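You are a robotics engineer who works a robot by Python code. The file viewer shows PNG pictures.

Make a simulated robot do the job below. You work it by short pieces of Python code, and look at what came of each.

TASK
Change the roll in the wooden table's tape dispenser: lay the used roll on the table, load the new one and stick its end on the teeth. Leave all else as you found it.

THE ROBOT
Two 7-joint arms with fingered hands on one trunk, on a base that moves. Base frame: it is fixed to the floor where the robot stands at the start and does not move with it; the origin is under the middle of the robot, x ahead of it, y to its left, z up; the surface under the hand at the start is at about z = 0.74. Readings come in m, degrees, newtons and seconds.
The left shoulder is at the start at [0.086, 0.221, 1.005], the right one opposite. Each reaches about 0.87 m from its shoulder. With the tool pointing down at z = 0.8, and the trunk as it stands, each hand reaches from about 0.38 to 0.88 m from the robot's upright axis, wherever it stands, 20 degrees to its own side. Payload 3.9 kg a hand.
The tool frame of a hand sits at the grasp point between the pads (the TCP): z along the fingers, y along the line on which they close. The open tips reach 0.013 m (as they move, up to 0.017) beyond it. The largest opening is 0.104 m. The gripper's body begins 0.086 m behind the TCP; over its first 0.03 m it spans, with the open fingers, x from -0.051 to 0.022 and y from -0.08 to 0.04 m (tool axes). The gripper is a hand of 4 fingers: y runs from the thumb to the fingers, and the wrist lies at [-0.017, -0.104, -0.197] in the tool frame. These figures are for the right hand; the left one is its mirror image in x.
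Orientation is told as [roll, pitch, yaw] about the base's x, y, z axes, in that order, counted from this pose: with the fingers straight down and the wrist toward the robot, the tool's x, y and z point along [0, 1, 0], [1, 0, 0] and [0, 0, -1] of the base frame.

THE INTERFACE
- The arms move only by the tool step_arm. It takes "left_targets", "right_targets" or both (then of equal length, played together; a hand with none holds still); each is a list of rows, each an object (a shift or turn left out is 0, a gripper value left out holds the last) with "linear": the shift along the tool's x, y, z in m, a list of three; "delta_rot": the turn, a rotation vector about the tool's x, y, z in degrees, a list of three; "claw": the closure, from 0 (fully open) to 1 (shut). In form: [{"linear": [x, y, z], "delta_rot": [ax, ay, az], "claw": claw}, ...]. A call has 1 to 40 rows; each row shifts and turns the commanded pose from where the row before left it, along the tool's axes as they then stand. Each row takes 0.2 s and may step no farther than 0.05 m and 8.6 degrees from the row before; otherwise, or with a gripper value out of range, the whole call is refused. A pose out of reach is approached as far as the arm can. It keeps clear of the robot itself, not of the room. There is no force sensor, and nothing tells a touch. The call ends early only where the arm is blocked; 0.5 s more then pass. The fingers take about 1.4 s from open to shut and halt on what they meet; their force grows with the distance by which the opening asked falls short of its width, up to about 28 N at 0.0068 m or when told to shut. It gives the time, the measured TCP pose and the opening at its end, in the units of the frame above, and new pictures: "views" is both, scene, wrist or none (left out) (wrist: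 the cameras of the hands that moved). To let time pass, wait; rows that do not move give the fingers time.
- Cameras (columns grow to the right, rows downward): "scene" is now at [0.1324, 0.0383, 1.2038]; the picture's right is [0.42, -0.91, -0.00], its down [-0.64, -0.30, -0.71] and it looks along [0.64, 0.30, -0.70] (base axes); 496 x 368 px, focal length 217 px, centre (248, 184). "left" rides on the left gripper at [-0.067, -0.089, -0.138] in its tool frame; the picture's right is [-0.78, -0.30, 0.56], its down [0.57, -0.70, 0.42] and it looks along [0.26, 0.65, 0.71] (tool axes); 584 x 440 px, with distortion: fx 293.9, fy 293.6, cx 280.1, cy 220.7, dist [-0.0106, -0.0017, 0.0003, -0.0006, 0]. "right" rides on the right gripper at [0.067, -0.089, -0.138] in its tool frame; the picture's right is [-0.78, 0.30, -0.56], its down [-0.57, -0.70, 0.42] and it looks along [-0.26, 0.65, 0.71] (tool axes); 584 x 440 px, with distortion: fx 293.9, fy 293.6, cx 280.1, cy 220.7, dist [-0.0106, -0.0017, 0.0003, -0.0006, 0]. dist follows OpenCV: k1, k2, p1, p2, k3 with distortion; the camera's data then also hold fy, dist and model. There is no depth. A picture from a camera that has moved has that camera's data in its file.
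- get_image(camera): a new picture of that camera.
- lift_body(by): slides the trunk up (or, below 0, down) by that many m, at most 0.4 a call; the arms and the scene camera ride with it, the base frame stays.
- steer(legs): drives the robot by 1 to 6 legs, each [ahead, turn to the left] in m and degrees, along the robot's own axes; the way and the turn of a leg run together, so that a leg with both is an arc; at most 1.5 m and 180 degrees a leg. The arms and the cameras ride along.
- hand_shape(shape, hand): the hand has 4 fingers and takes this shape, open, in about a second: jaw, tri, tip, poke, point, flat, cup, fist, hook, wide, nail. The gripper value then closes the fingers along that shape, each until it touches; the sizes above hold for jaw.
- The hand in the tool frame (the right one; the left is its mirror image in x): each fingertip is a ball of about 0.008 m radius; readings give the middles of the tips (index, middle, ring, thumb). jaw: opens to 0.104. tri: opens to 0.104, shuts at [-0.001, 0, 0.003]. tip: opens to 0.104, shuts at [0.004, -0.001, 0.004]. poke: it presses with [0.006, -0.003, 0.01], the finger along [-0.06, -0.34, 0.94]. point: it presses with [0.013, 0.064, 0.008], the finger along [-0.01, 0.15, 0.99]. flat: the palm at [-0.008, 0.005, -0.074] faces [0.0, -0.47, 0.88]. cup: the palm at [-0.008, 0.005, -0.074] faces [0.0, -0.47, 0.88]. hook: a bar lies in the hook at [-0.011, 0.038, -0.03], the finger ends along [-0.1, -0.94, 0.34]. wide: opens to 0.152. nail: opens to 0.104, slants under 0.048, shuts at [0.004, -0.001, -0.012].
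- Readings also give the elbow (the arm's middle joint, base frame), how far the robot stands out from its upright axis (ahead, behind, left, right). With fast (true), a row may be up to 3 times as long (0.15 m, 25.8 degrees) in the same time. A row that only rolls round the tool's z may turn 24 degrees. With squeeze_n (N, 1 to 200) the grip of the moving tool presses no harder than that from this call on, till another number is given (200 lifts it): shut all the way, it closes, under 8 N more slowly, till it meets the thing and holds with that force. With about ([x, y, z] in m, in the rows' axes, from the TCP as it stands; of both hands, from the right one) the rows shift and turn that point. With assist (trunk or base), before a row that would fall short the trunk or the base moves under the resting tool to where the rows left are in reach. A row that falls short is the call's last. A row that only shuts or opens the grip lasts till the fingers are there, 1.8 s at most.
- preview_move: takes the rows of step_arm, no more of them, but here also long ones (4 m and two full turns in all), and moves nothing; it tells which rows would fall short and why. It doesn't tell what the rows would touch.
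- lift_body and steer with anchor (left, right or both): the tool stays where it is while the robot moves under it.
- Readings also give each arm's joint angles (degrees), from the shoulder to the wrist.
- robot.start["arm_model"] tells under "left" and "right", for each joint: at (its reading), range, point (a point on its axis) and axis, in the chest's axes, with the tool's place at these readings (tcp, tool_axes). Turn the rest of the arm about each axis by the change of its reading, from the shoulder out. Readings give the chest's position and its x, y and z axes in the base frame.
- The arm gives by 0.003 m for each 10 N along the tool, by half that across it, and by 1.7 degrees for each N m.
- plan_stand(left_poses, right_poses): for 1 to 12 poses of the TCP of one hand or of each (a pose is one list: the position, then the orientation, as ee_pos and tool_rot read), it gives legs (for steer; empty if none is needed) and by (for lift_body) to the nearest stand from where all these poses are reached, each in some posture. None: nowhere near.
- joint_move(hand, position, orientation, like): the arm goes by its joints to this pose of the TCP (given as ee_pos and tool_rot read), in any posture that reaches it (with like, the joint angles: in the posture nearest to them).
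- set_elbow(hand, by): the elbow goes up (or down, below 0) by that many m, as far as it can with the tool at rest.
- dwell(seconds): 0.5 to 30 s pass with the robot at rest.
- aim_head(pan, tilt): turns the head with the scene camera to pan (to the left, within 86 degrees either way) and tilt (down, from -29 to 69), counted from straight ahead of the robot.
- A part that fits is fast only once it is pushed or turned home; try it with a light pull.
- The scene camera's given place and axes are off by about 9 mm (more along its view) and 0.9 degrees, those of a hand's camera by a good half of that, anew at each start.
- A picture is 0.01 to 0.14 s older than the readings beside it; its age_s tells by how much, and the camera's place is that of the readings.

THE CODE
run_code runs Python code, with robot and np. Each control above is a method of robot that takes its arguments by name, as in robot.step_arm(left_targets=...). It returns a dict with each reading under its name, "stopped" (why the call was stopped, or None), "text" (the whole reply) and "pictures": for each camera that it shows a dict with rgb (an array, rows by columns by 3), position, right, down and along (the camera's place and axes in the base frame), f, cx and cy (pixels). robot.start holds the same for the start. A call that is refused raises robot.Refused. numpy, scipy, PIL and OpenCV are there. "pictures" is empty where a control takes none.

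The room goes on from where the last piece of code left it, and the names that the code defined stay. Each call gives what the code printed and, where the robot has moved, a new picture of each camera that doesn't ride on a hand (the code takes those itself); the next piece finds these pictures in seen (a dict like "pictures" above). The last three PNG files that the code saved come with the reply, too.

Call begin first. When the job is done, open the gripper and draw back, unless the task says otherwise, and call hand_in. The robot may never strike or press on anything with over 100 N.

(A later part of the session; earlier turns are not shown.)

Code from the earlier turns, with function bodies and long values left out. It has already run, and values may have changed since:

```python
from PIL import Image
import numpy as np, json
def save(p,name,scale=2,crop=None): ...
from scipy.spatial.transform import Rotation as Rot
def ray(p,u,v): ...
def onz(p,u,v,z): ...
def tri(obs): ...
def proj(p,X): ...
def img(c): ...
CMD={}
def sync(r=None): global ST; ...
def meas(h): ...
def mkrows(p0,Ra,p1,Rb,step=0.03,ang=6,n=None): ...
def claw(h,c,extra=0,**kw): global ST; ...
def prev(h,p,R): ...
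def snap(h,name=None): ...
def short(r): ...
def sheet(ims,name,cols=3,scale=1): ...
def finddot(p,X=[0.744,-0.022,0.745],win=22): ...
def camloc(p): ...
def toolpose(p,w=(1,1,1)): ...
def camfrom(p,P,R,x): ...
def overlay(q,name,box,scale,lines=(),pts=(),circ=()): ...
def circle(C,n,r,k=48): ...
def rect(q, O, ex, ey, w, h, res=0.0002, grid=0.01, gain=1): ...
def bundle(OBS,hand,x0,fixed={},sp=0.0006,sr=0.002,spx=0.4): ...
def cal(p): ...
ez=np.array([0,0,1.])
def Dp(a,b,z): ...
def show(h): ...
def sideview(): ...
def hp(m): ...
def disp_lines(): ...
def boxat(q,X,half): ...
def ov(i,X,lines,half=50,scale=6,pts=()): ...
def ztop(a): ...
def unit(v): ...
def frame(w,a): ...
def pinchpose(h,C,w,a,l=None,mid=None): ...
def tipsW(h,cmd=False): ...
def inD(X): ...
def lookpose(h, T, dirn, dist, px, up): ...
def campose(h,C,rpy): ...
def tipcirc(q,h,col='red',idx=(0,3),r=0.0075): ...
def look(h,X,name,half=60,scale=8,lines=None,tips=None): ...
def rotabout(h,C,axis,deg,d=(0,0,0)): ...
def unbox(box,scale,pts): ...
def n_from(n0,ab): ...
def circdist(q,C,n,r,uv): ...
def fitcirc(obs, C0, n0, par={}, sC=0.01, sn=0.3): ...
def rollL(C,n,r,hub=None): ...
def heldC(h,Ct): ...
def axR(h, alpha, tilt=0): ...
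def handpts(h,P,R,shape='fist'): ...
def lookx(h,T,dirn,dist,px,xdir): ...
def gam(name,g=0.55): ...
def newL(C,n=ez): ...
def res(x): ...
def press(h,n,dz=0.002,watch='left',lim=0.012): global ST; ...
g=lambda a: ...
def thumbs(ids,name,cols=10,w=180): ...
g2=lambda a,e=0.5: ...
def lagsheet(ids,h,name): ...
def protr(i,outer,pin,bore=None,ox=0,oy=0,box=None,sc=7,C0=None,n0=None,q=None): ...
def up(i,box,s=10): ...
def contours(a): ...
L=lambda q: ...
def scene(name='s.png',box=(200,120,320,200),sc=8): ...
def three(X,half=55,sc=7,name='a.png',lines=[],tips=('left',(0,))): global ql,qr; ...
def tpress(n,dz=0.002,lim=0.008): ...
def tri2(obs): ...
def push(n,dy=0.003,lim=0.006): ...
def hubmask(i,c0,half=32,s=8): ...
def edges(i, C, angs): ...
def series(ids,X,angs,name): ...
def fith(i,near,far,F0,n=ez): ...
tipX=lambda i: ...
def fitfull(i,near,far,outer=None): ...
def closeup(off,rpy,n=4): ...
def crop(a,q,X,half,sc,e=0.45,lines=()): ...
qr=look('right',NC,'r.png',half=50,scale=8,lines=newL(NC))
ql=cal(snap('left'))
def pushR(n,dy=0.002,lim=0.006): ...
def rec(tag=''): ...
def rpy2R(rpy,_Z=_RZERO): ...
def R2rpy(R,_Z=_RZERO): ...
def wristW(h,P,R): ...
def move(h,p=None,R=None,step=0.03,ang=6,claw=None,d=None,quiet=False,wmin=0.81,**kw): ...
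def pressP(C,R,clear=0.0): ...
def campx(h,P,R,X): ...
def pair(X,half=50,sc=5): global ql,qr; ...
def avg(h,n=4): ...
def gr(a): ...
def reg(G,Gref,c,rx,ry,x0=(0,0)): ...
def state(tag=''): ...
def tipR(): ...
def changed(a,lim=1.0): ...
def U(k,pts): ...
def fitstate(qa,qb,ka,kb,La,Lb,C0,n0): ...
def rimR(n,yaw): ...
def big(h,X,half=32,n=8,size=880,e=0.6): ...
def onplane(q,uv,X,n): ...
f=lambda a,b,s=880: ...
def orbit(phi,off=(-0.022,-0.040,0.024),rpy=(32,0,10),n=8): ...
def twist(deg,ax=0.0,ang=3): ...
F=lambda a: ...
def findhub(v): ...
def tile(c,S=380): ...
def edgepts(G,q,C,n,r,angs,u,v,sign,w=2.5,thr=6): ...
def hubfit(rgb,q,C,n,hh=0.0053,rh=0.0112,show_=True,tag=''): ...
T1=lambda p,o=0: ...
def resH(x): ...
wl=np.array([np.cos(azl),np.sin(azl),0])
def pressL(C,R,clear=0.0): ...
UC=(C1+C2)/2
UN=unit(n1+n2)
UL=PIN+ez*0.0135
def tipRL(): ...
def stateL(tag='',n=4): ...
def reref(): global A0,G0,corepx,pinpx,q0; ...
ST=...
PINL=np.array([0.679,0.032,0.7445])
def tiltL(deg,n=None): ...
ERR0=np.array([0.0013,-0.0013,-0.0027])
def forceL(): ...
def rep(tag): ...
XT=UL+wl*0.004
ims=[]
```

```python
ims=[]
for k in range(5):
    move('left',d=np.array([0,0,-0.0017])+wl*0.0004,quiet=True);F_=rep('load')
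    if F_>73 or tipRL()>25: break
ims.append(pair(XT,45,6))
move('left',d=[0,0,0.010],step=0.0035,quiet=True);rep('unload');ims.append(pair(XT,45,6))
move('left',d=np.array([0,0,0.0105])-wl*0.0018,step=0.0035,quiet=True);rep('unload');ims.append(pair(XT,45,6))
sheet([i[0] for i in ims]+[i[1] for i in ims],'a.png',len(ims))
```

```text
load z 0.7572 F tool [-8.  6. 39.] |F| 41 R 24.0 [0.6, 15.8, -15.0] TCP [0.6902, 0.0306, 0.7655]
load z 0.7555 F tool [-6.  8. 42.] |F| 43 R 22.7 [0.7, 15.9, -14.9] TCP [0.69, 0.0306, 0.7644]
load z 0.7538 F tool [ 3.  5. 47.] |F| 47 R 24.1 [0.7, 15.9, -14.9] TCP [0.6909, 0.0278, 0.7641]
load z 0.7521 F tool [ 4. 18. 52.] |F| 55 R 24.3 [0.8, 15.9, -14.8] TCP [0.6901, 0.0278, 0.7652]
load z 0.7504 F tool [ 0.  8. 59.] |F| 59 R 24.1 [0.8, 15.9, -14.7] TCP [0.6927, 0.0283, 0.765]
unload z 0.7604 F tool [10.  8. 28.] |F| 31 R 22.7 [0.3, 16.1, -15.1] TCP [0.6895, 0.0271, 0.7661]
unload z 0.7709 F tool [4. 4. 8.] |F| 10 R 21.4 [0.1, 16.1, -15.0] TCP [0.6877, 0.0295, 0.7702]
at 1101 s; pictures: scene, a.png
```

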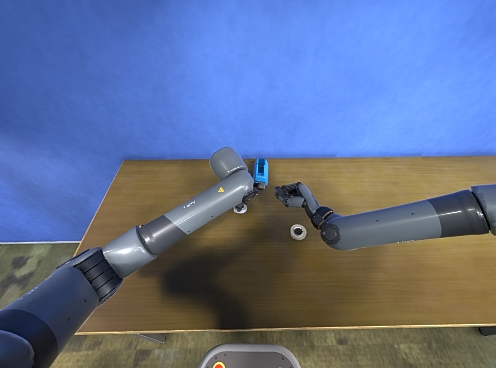

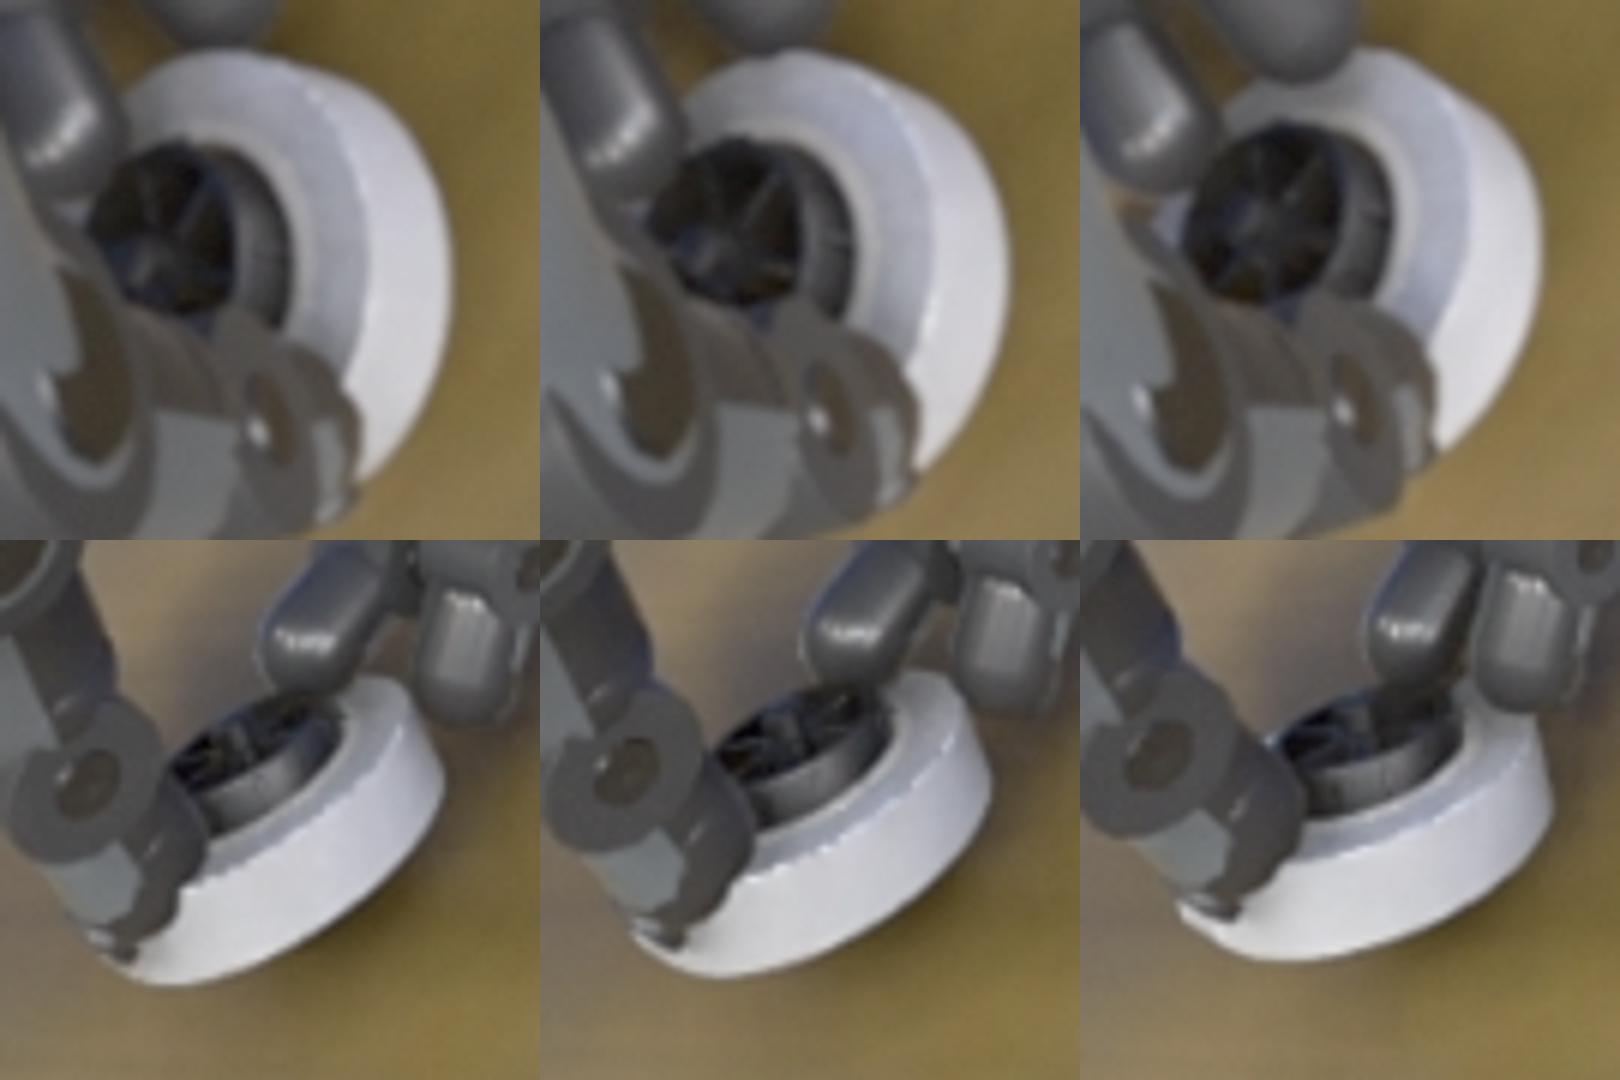

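```python
move('left',d=[0,0,0.0015],quiet=True)
tiltL(-16)
move('left',d=[0,0,0.002],step=0.001,quiet=True)
claw('left',0.55,extra=2,squeeze_n=8)
move('left',d=[0,0,0.03],step=0.006,quiet=True)
move('left',d=[0,0.06,0.05])
ST=robot.dwell(seconds=3)
three(UL,50,8,'a.png',tips=None)
```

```text
left pos [0.6789 0.031  0.7713] rpy [  0.4   0.4 -15.2] gap 0.0249 err mm [ 0.6 -1.5 -2. ] deg 0.6 q [26.0, 28.7, -50.6, 105.9, 11.9, -71.8, 47.6] elbow [0.3517, 0.3294, 0.922] chest z 1.1464 
left gap 0.0467 tips [[-0.0099, 0.0307, 0.0042], [0.0107, 0.0316, 0.0031], [0.0301, -0.007, -0.0541], [0.0004, -0.0317, 0.0019]] None
left pos [0.6789 0.0908 0.8528] rpy [  0.2   0.4 -15. ] gap 0.0471 err mm [ 0.6 -1.7 -2.5] deg 0.45 q [26.1, 37.7, -40.3, 118.8, 22.9, -80.0, 42.6] elbow [0.3519, 0.3746, 0.9452] chest z 1.1462
at 1114 s; pictures: scene, a.png
```

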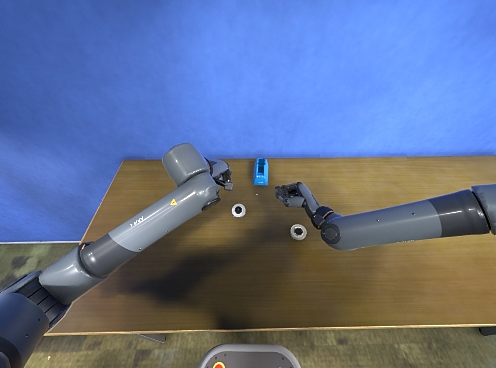

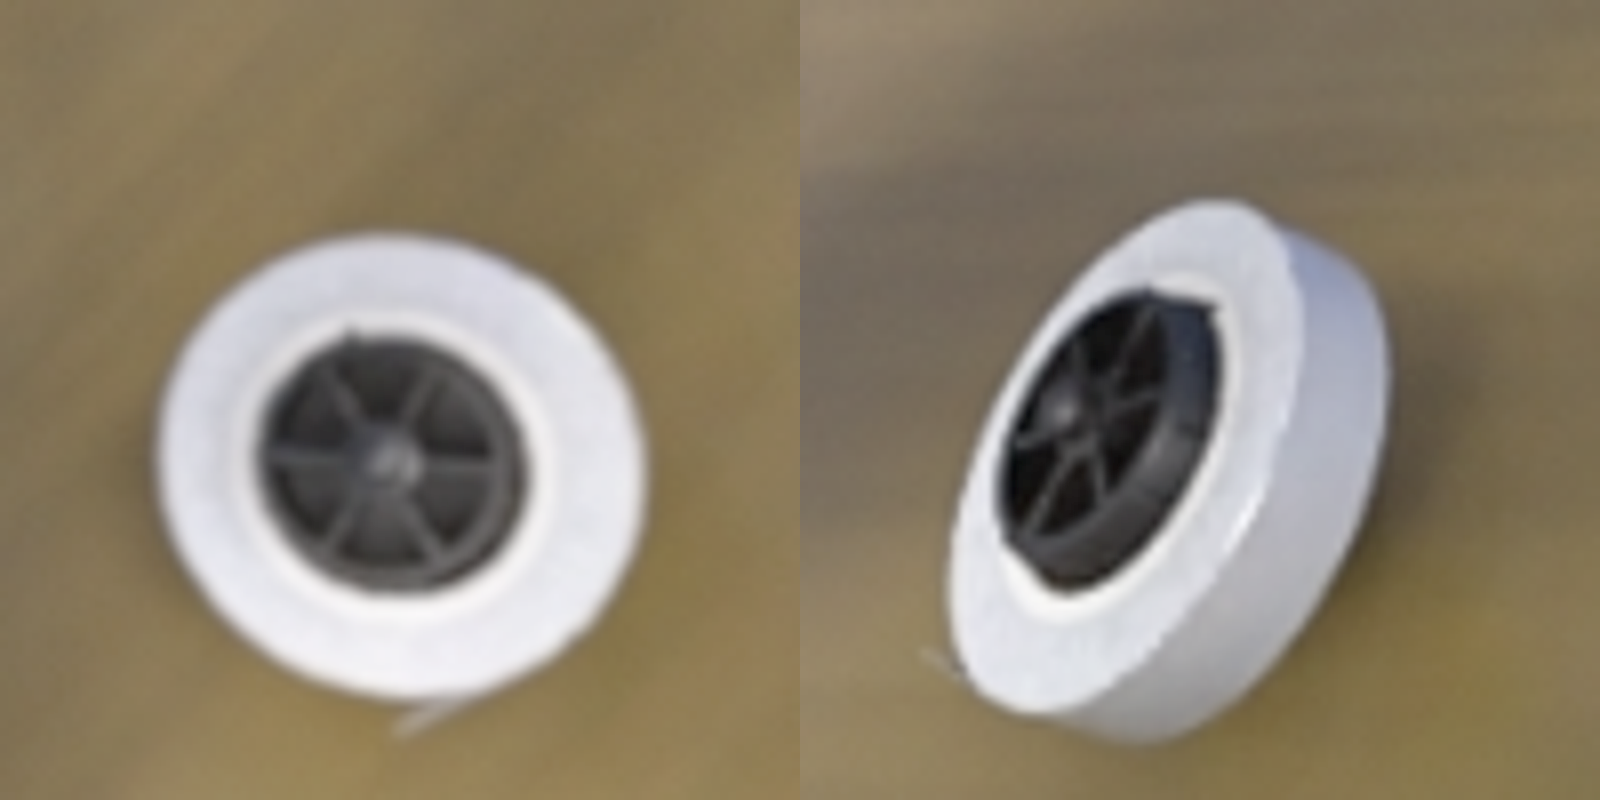

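```python
bl=boxat(ql,UL,50);br=boxat(qr,UL,50)
pl=unbox(bl,8,[(390,231),(530,278),(620,380),(647,480),(600,610),(500,683),(400,697),(260,650),(175,550),(156,450),(200,320),(290,250)])
pr=unbox(br,8,np.array([(1220,199),(1285,235),(1305,330),(1280,450),(1210,585),(1120,680),(1030,712),(965,675),(948,590),(985,420),(1070,290),(1150,220)])-[800,0])
pr2=unbox(br,8,np.array([(1391,380),(1360,520),(1280,650),(1140,745)])-[800,0])
UC,UN,par=fitcirc([(ql,pl,0.006,0.0223),(qr,pr,0.006,0.0223),(qr,pr2,-0.006,0.0223)],UC,UN,sC=0.01,sn=0.3)
print('tilt',np.degrees(np.arccos(UN[2])),np.degrees(np.arctan2(UN[1],UN[0])))
F_=UC+UN*0.006;nb=onplane(ql,unbox(bl,8,[(353,333)])[0],F_,UN)-onplane(ql,unbox(bl,8,[(400,464)])[0],F_,UN);print('rib azimuth',np.degrees(np.arctan2(nb[1],nb[0])))
ST=robot.hand_shape(shape='fist',hand='left')
move('left',[0.64,0.20,0.88],[-35,-10,0],quiet=True)
move('left',[0.615,0.175,0.825],[-62,-15,15])
move('right',d=[0,-0.02,0.09],quiet=True)
ST=robot.hand_shape(shape='point',hand='right');claw('right',0.0,extra=2,squeeze_n=200)
Rpt=rpy2R([0,5,60]);TIP=np.array([0.013,0.063,0.0])
Ph=UC+[0,0,0.12]-Rpt@TIP;print(Ph)
ST=robot.joint_move(hand='right',position=Ph.tolist(),orientation=[0,5,60],like=[75,40,-100,105,25,-35,65]);CMD['right']=(Ph,Rpt);show('right')
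```

```text
C [0.6748 0.0376 0.753 ] n [-0.3299  0.1454  0.9327] {} rms px 0.87 sd mm [0.2 0.2 0.2] deg [0.7 0.6]
tilt 21.133755302309126 156.22095749151347
rib azimuth -31.92047267180416
left pos [0.6173 0.174  0.822 ] rpy [-61.5 -14.8  15.1] gap 0.0001 err mm [ 2.3 -1.  -3. ] deg 0.57 q [-23.3, 34.1, -10.9, 125.4, 61.5, -18.5, 25.3] elbow [0.1084, 0.3769, 0.9161] chest z 1.1462 
right gap 0.0003 tips [[0.0123, 0.0635, 0.0], [-0.011, -0.0071, -0.0556], [-0.0304, -0.0101, -0.0603], [0.0177, 0.0305, -0.0265]] None
[ 0.6547 -0.0232  0.8785]
right pos [ 0.6555 -0.0226  0.8787] rpy [ 0.2  5.  59.8] gap 0.0003 err mm [0.8 0.6 0.2] deg 0.29 q [67.0, 57.4, -73.9, 116.9, 71.0, -51.0, 16.8] elbow [0.4417, -0.4047, 1.1256] chest z 1.1479
at 1126 s; pictures: scene
```

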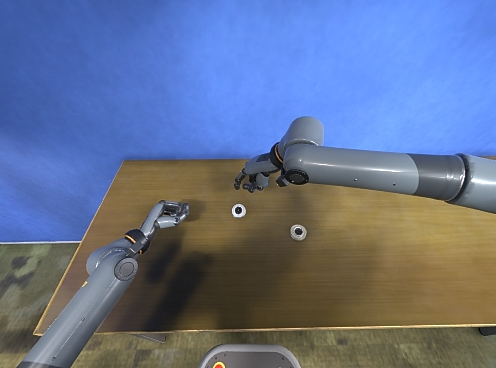

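```python
def W(az): return np.array([np.cos(np.radians(az)),np.sin(np.radians(az)),0])
def nT(tilt,az): return unit(ez*np.cos(np.radians(tilt))+W(az)*np.sin(np.radians(tilt)))
UC[2]=0.7550;PIN=UC-UN*0.0133
def ballP(tilt,az,azc=70,r=0.0097):
    n=nT(tilt,az);d=unit(W(azc)-n*(n@W(azc)));return PIN+n*(0.0133+0.0113+0.007)+d*r
B0=ballP(21,156);print(PIN,B0,ballP(25,70))
def tipmove(B,**k): move('right',np.array(B)-CMD['right'][1]@TIP,**k)
tipmove(B0+[0,0,0.04],quiet=True);tipmove(B0+[0,0,0.012],step=0.01)
three(UC+[0,0,0.008],50,8,'a.png',lines=rollL(UC,UN,0.0223,[0.0113]),tips=('right',(0,)));print(ST['right_fingertips'][0],tipsW('right')[0])
```

```text
[0.6792 0.0357 0.7426] [0.6722 0.0494 0.7719] [0.6868 0.0565 0.7671]
right pos [ 0.6521 -0.0119  0.7897] rpy [ 0.2  4.9 59.8] gap 0.0003 err mm [-0.  -0.4  0.3] deg 0.31 q [59.6, 50.5, -79.1, 109.9, 59.5, -45.0, 18.1] elbow [0.444, -0.3844, 1.0765] chest z 1.1479 
[0.0123, 0.0635, 0.0] [0.6733 0.049  0.7843]
at 1128 s; pictures: scene, a.png
```

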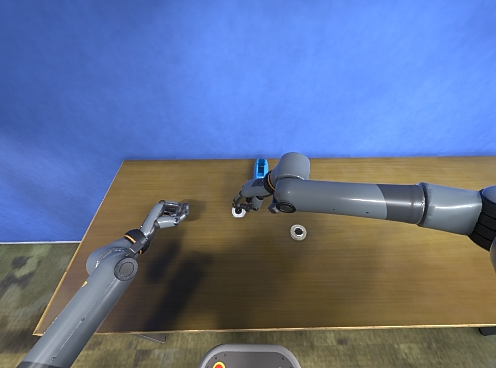

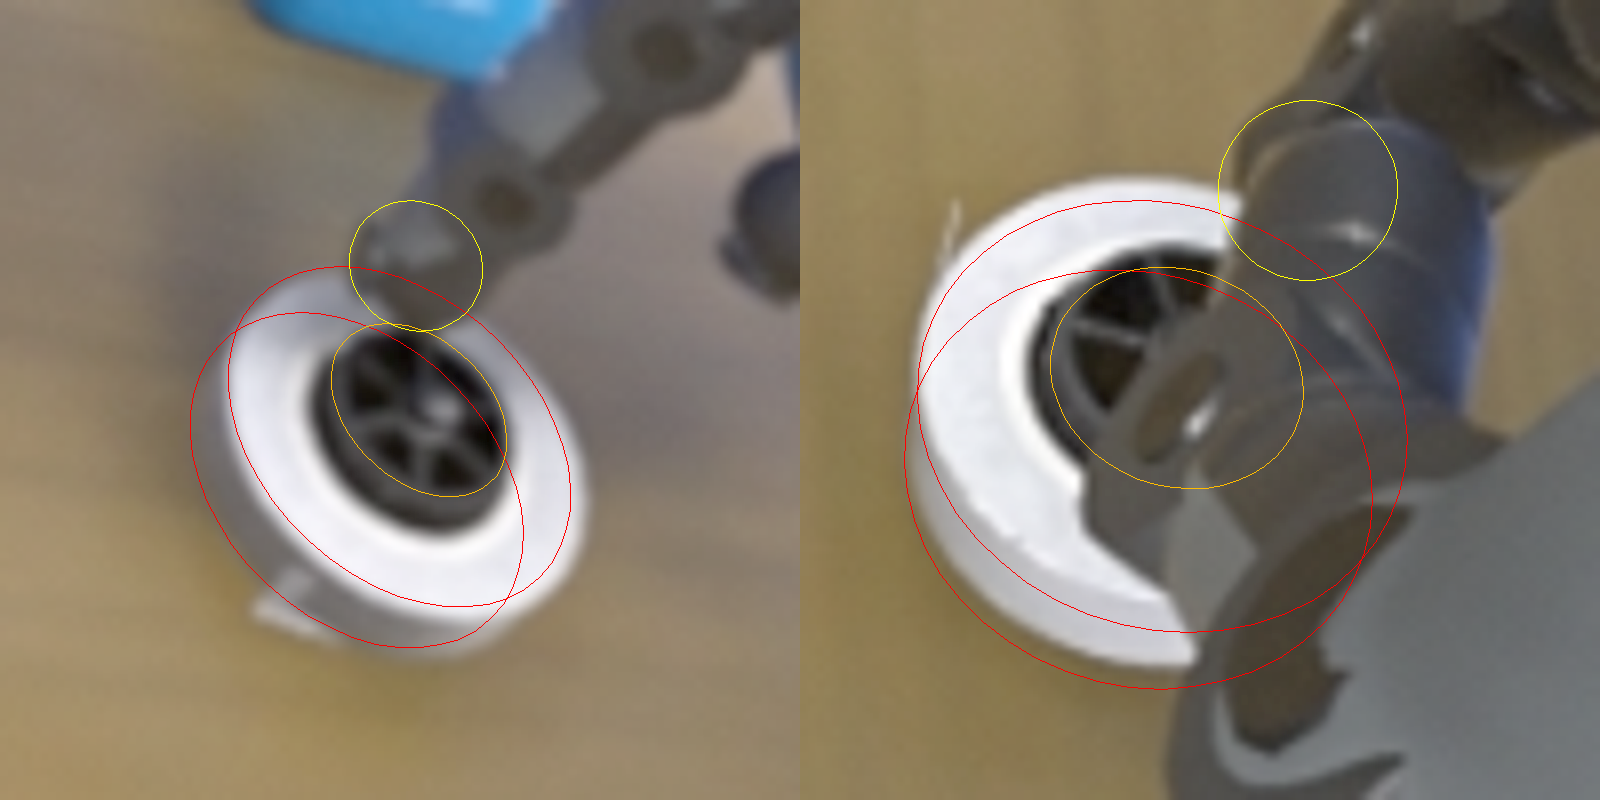

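```python
dB=W(60)*0.0008+np.array([0,0,0.0012])
ims=[]
tipmove(B0+dB+[0,0,0.002],step=0.003,quiet=True);ims.append(pair(UC+[0,0,0.006],50,4))
tipmove(B0+dB+[0,0,-0.0008],step=0.002,quiet=True);ims.append(pair(UC+[0,0,0.006],50,4))
for az in (135,114,92,70):
    tipmove(ballP(21.5,az)+dB+[0,0,-0.0008],step=0.002,quiet=True)
    if az in(114,70): ims.append(pair(UC+[0,0,0.006],50,4))
show('right')
sheet([i[0] for i in ims]+[i[1] for i in ims],'a.png',4,1.1)
```

```text
right pos [ 0.6672 -0.0067  0.7743] rpy [ 0.2  4.9 59.8] gap 0.0003 err mm [ 0.7 -1.6 -0. ] deg 0.31 q [59.6, 47.0, -79.5, 104.5, 60.5, -43.8, 15.8] elbow [0.4492, -0.3695, 1.0696] chest z 1.1479
at 1133 s; pictures: scene, a.png
```

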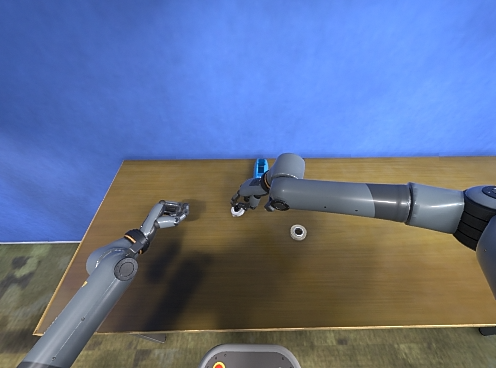

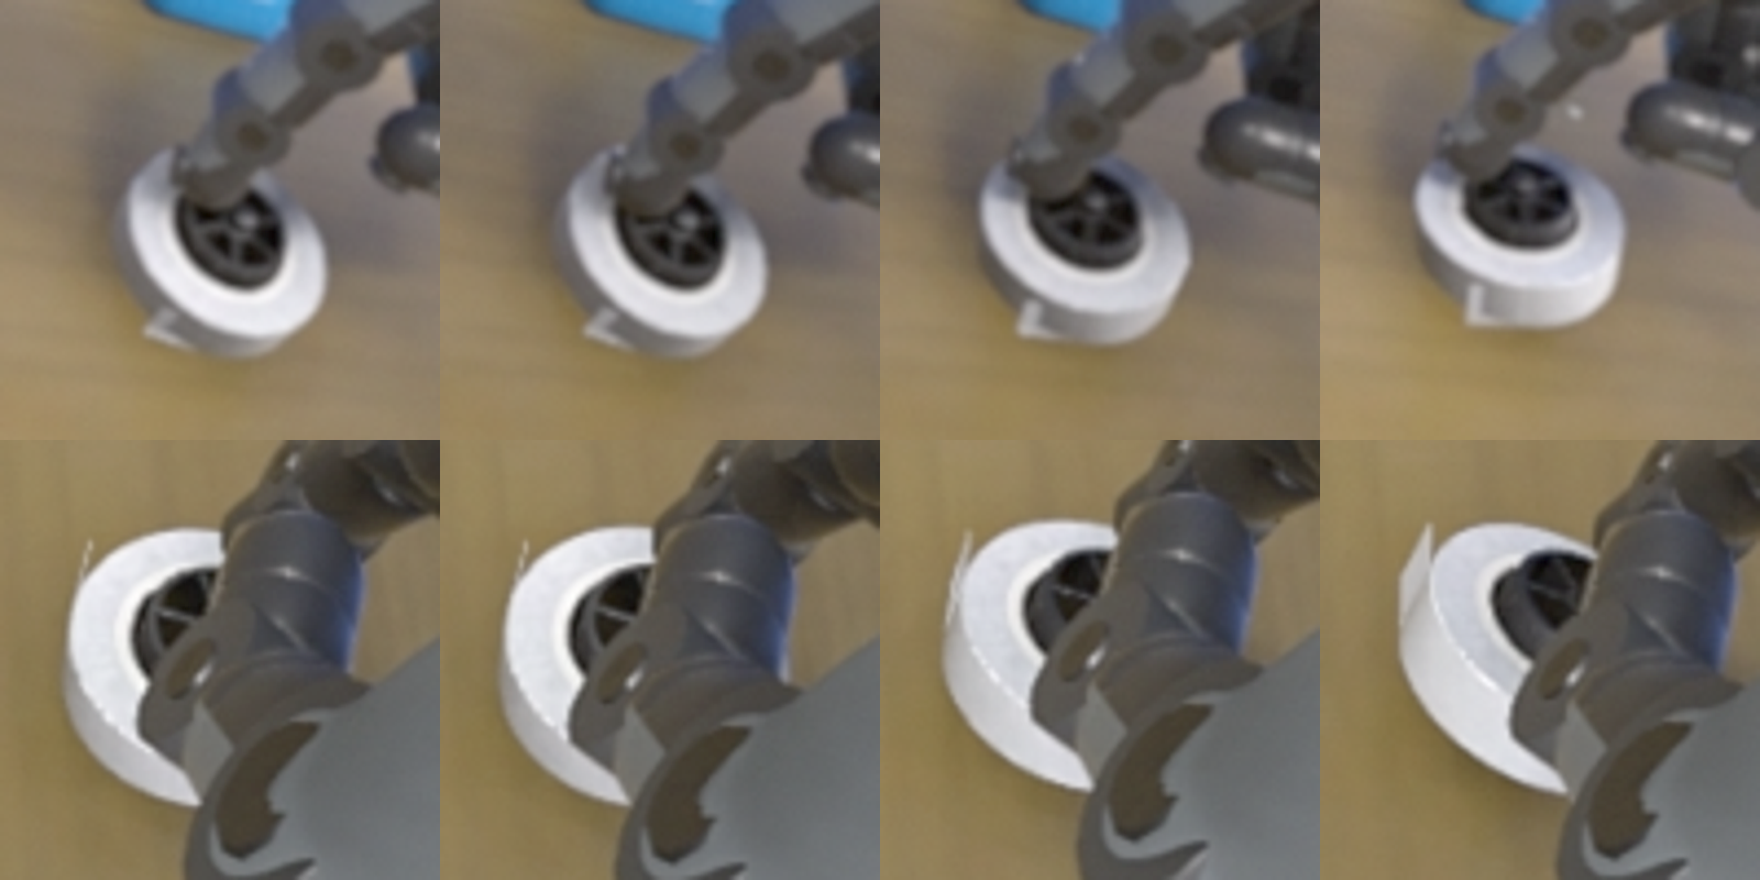

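```python
ERRR=np.array([0.0003,-0.0007,0.0003])
def repR(tag):
    l=cal(snap('right'));P=(l['P']*3-CMD['right'][0])/2 if np.linalg.norm(l['P']-CMD['right'][0])<0.003 else l['P']
    R=CMD['right'][1];e=R.T@(P-CMD['right'][0]-ERRR);f=-e/np.array([0.00015,0.00015,0.0003])
    print(tag,'z',round(CMD['right'][0][2],4),'F tool',np.round(f),'|F|',round(np.linalg.norm(f)),'tip',ST['right_fingertips'][0],np.round(tipsW('right')[0],4),ST['right_tool_rot']);return f
for k in range(3):
    move('right',d=np.array([0,0,-0.002])+W(70)*0.0004,quiet=True);repR('load')
XT=PIN+nT(24,70)*0.02
sheet([big('left',XT,38,n=4,size=800,e=0.7),big('right',XT,45,n=4,size=800,e=0.7)],'a.png',2)
scene('s.png',(215,185,265,230),16)
```

```text
load z 0.7723 F tool [ 8. -2.  2.] |F| 8 tip [0.0123, 0.0635, 0.0] [0.6892 0.0555 0.7679] [0.2, 4.9, 59.8]
load z 0.7703 F tool [ 1. -7. -1.] |F| 7 tip [0.0133, 0.0645, -0.0003] [0.6884 0.0586 0.7649] [0.2, 5.0, 59.9]
load z 0.7683 F tool [ 3. -7.  7.] |F| 10 tip [0.0133, 0.0645, -0.0003] [0.6893 0.0581 0.7662] [0.2, 4.7, 59.7]
at 1135 s; pictures: scene, a.png, s.png
```

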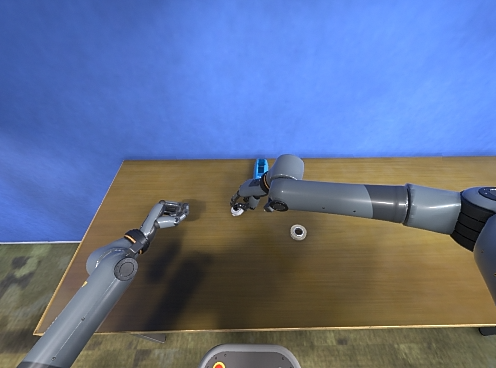

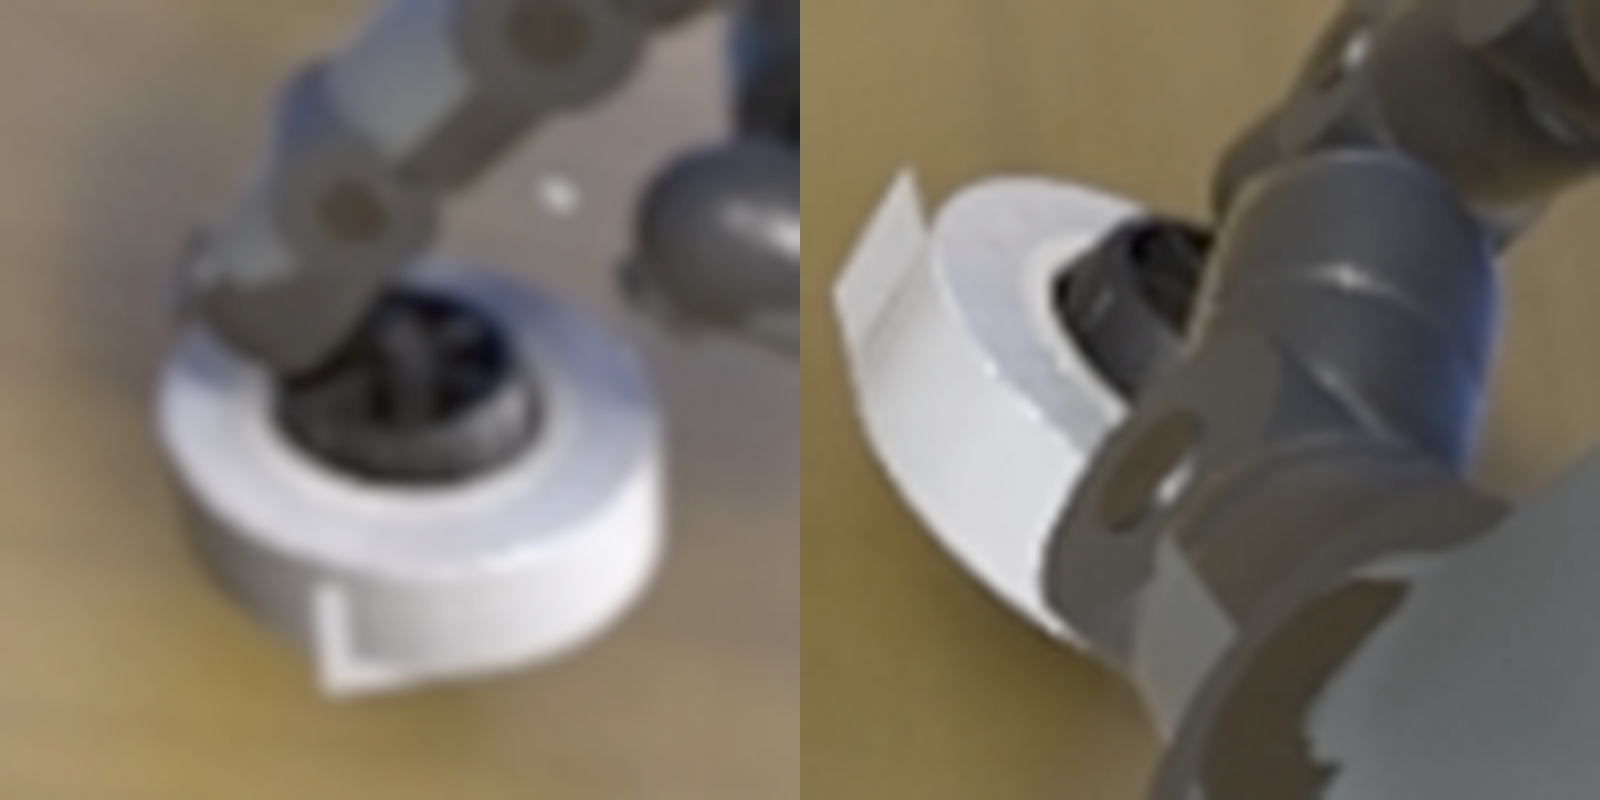

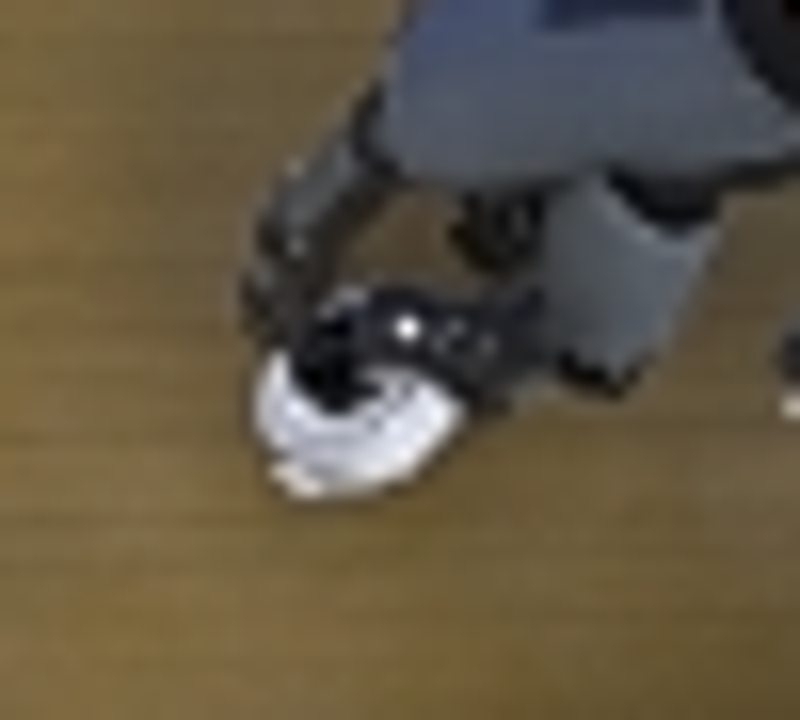

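```python
import inspect
repR('now')
three(np.array([0.682,0.042,0.758]),40,6,'a.png')
```

```text
now z 0.7683 F tool [ 3. -7.  7.] |F| 10 tip [0.0133, 0.0645, -0.0003] [0.6893 0.0581 0.7662] [0.2, 4.7, 59.7]
at 1135 s; pictures: a.png
```

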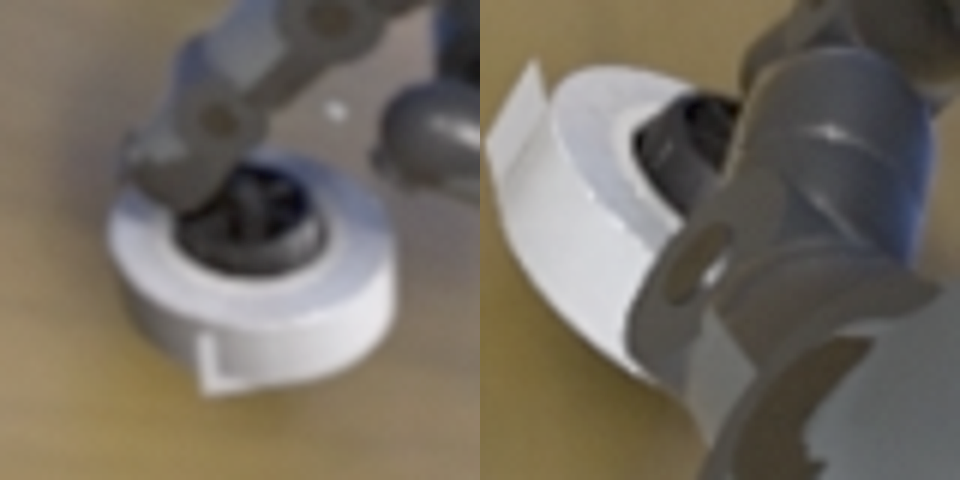

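```python
X=np.array([0.682,0.042,0.758])
ims=[]
for i in range(3):
    move('right',d=[-0.0002,-0.0004,-0.0018],quiet=True)
    f=repR('s%d'%i)
    ims+=pair(X,40,5)
sheet(ims,'a.png',2)
```

```text
s0 z 0.7665 F tool [ -7. -10.  10.] |F| 16 tip [0.0133, 0.0645, -0.0003] [0.6882 0.0594 0.7655] [0.2, 4.5, 59.8]
s1 z 0.7647 F tool [-6. -8. 12.] |F| 16 tip [0.0135, 0.0638, -0.0006] [0.6878 0.0577 0.7645] [0.2, 4.3, 59.8]
s2 z 0.7629 F tool [ -3. -15.  15.] |F| 21 tip [0.0131, 0.0637, -0.0009] [0.6885 0.0585 0.7643] [0.2, 3.9, 59.7]
at 1137 s; pictures: scene, a.png
```

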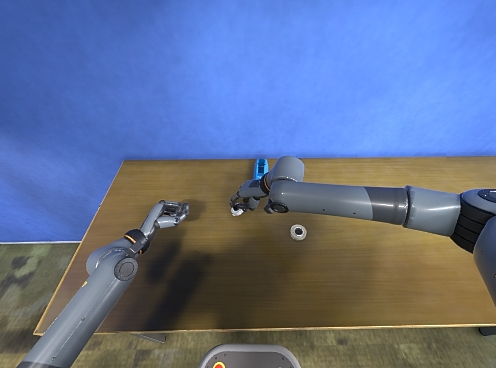

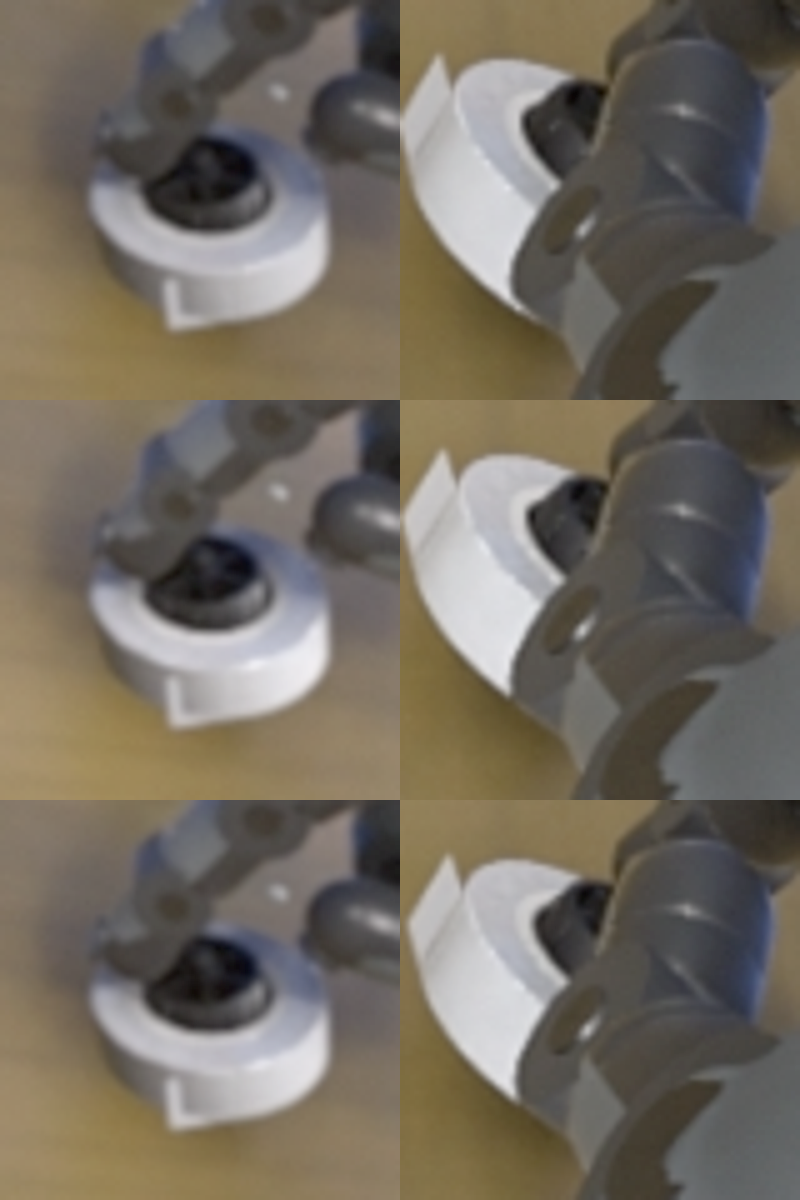

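```python
ims=[]
for i in range(3):
    move('right',d=[0,0,-0.0022],quiet=True)
    f=repR('s%d'%i)
    ims+=pair(X,40,5)
sheet(ims,'a.png',2)
```

```text
s0 z 0.7607 F tool [-6.  4. -3.] |F| 8 tip [0.013, 0.0621, -0.0003] [0.6858 0.0542 0.7552] [0.1, 5.0, 59.8]
s1 z 0.7585 F tool [-2. -1.  1.] |F| 3 tip [0.013, 0.0621, -0.0003] [0.6864 0.0551 0.7541] [0.1, 5.0, 59.8]
s2 z 0.7563 F tool [-12.   1.   1.] |F| 12 tip [0.013, 0.0621, -0.0003] [0.6847 0.0551 0.7518] [0.1, 5.0, 59.8]
at 1140 s; pictures: scene, a.png
```

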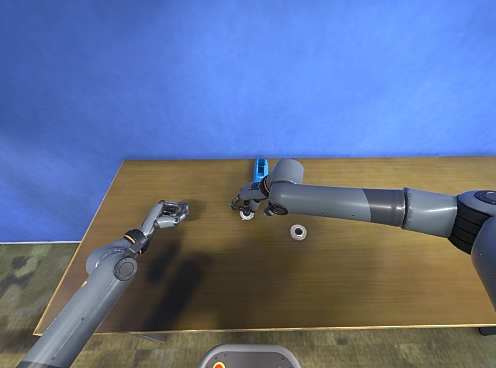

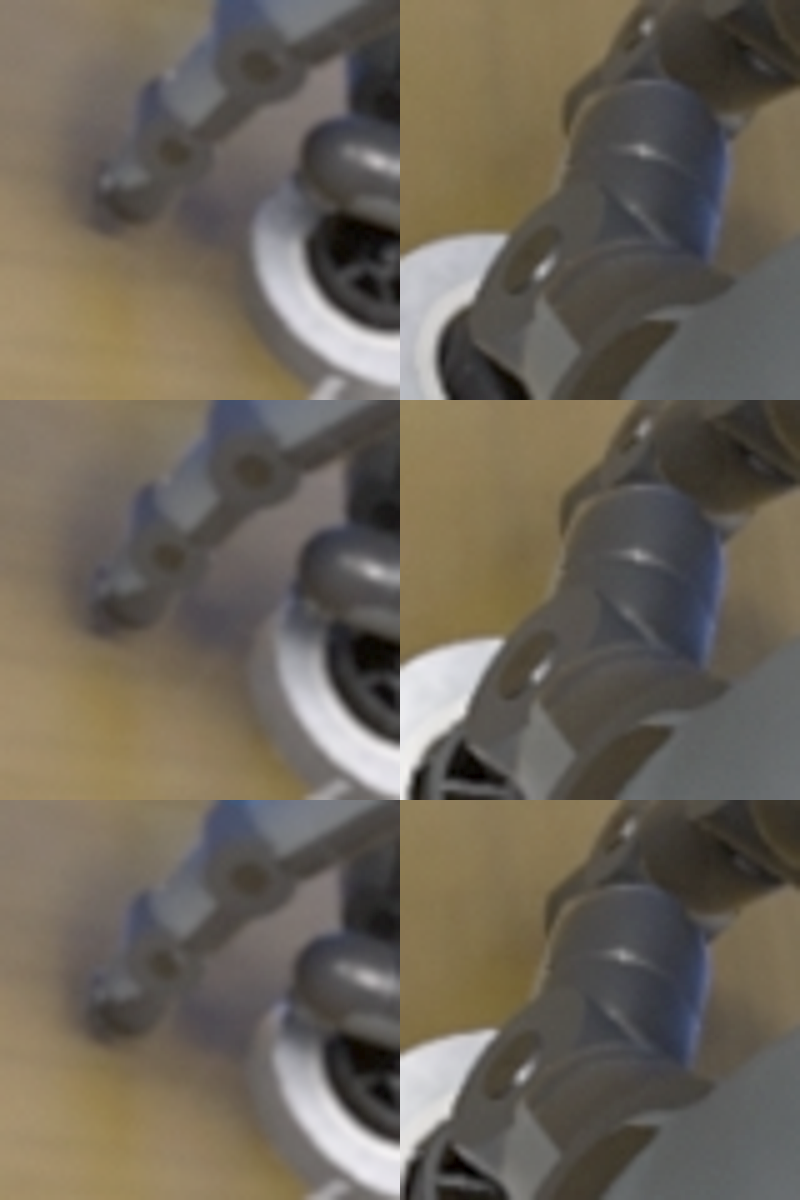

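```python
move('right',d=[0,0,0.05],step=0.01,quiet=True)
robot.dwell(seconds=1.5)
X=np.array([0.655,0.015,0.756])
three(X,70,6,'a.png',tips=None)
```

```text
at 1143 s; pictures: scene, a.png
```

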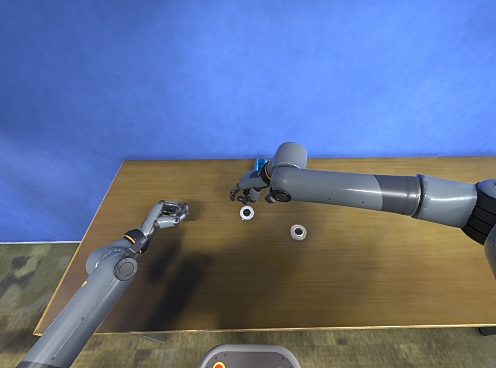

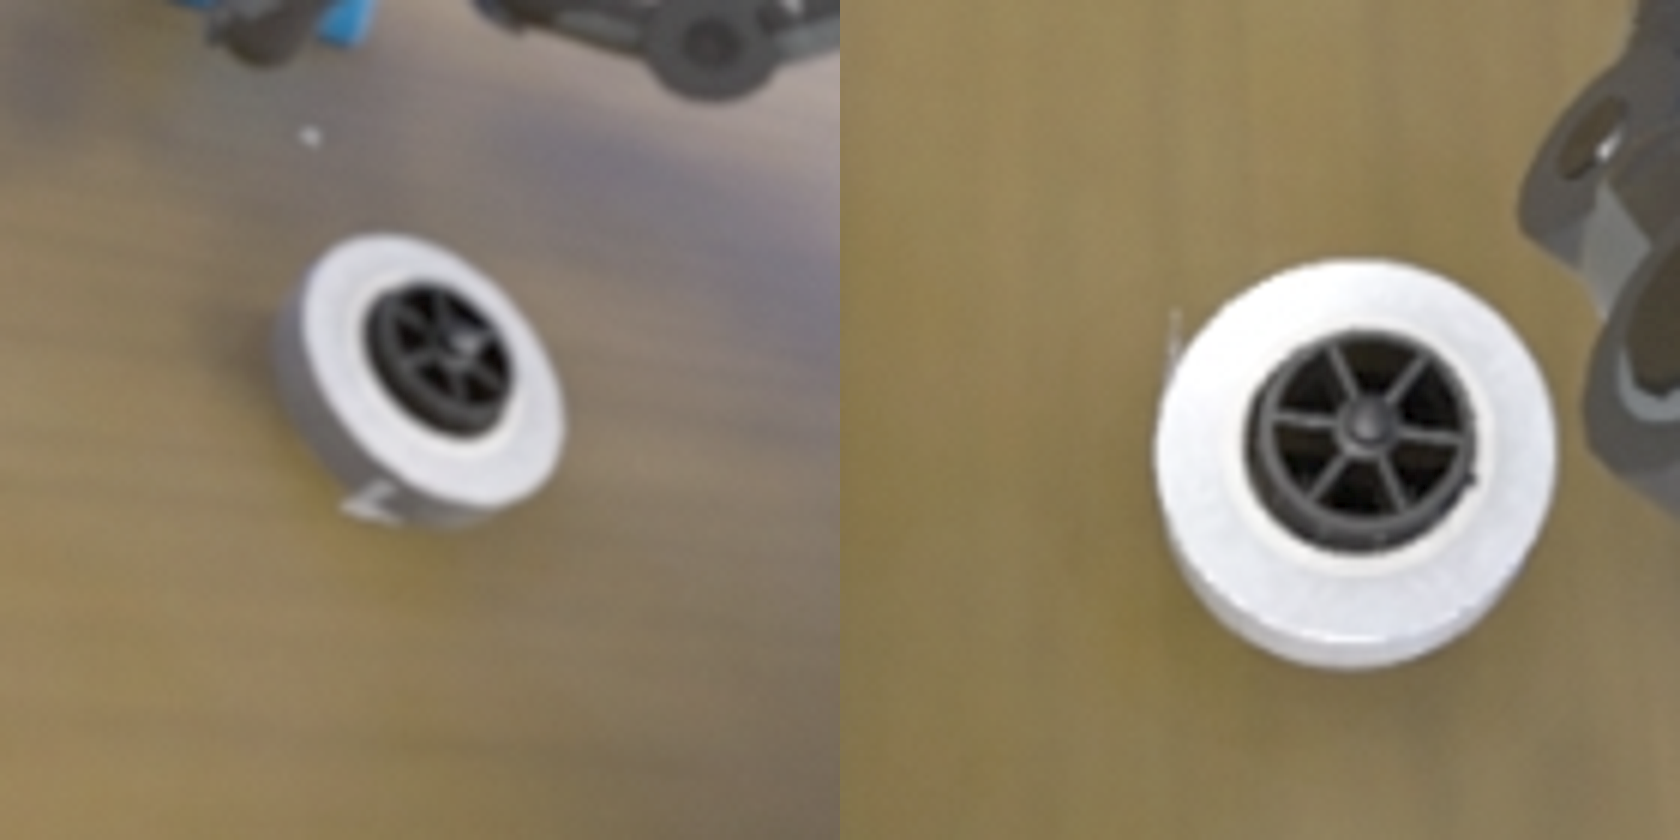

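```python
a,q=avg('right',12)
bx=boxat(qr,X,70)
uv=unbox(bx,6,[[1366-840,428]])[0]
top=onz(qr,uv[0],uv[1],0.7705);print(top)
bl=boxat(ql,X,70);uvl=unbox(bl,6,[[462,343]])[0]
print(tri([(qr,*uv),(ql,*uvl)]))
im=big('right',top,42,12,1000,0.55);Image.fromarray(np.array(im)).save('a.png')
C0=top-nT(21,150)*0.0148
im2,UC,UN,e=hubfit(a,q,C0,nT(21,215));Image.fromarray(np.array(im2)).save('b.png');print(UC,UN,np.degrees(np.arccos(UN[2])),np.degrees(np.arctan2(UN[1],UN[0])))
```

```text
[0.6607 0.0117 0.7705]
(array([0.6609, 0.0118, 0.7686]), [0.0007, 0.0007])
 ecc toward cam, across (mm) [ 1.83 -0.26] n 0 14 11 13 med 0.11
[0.6552 0.0066 0.7855] [-0.4427 -0.1416  0.8854] 27.699212191719557 -162.2621457759893
at 1143 s; pictures: a.png, b.png
```

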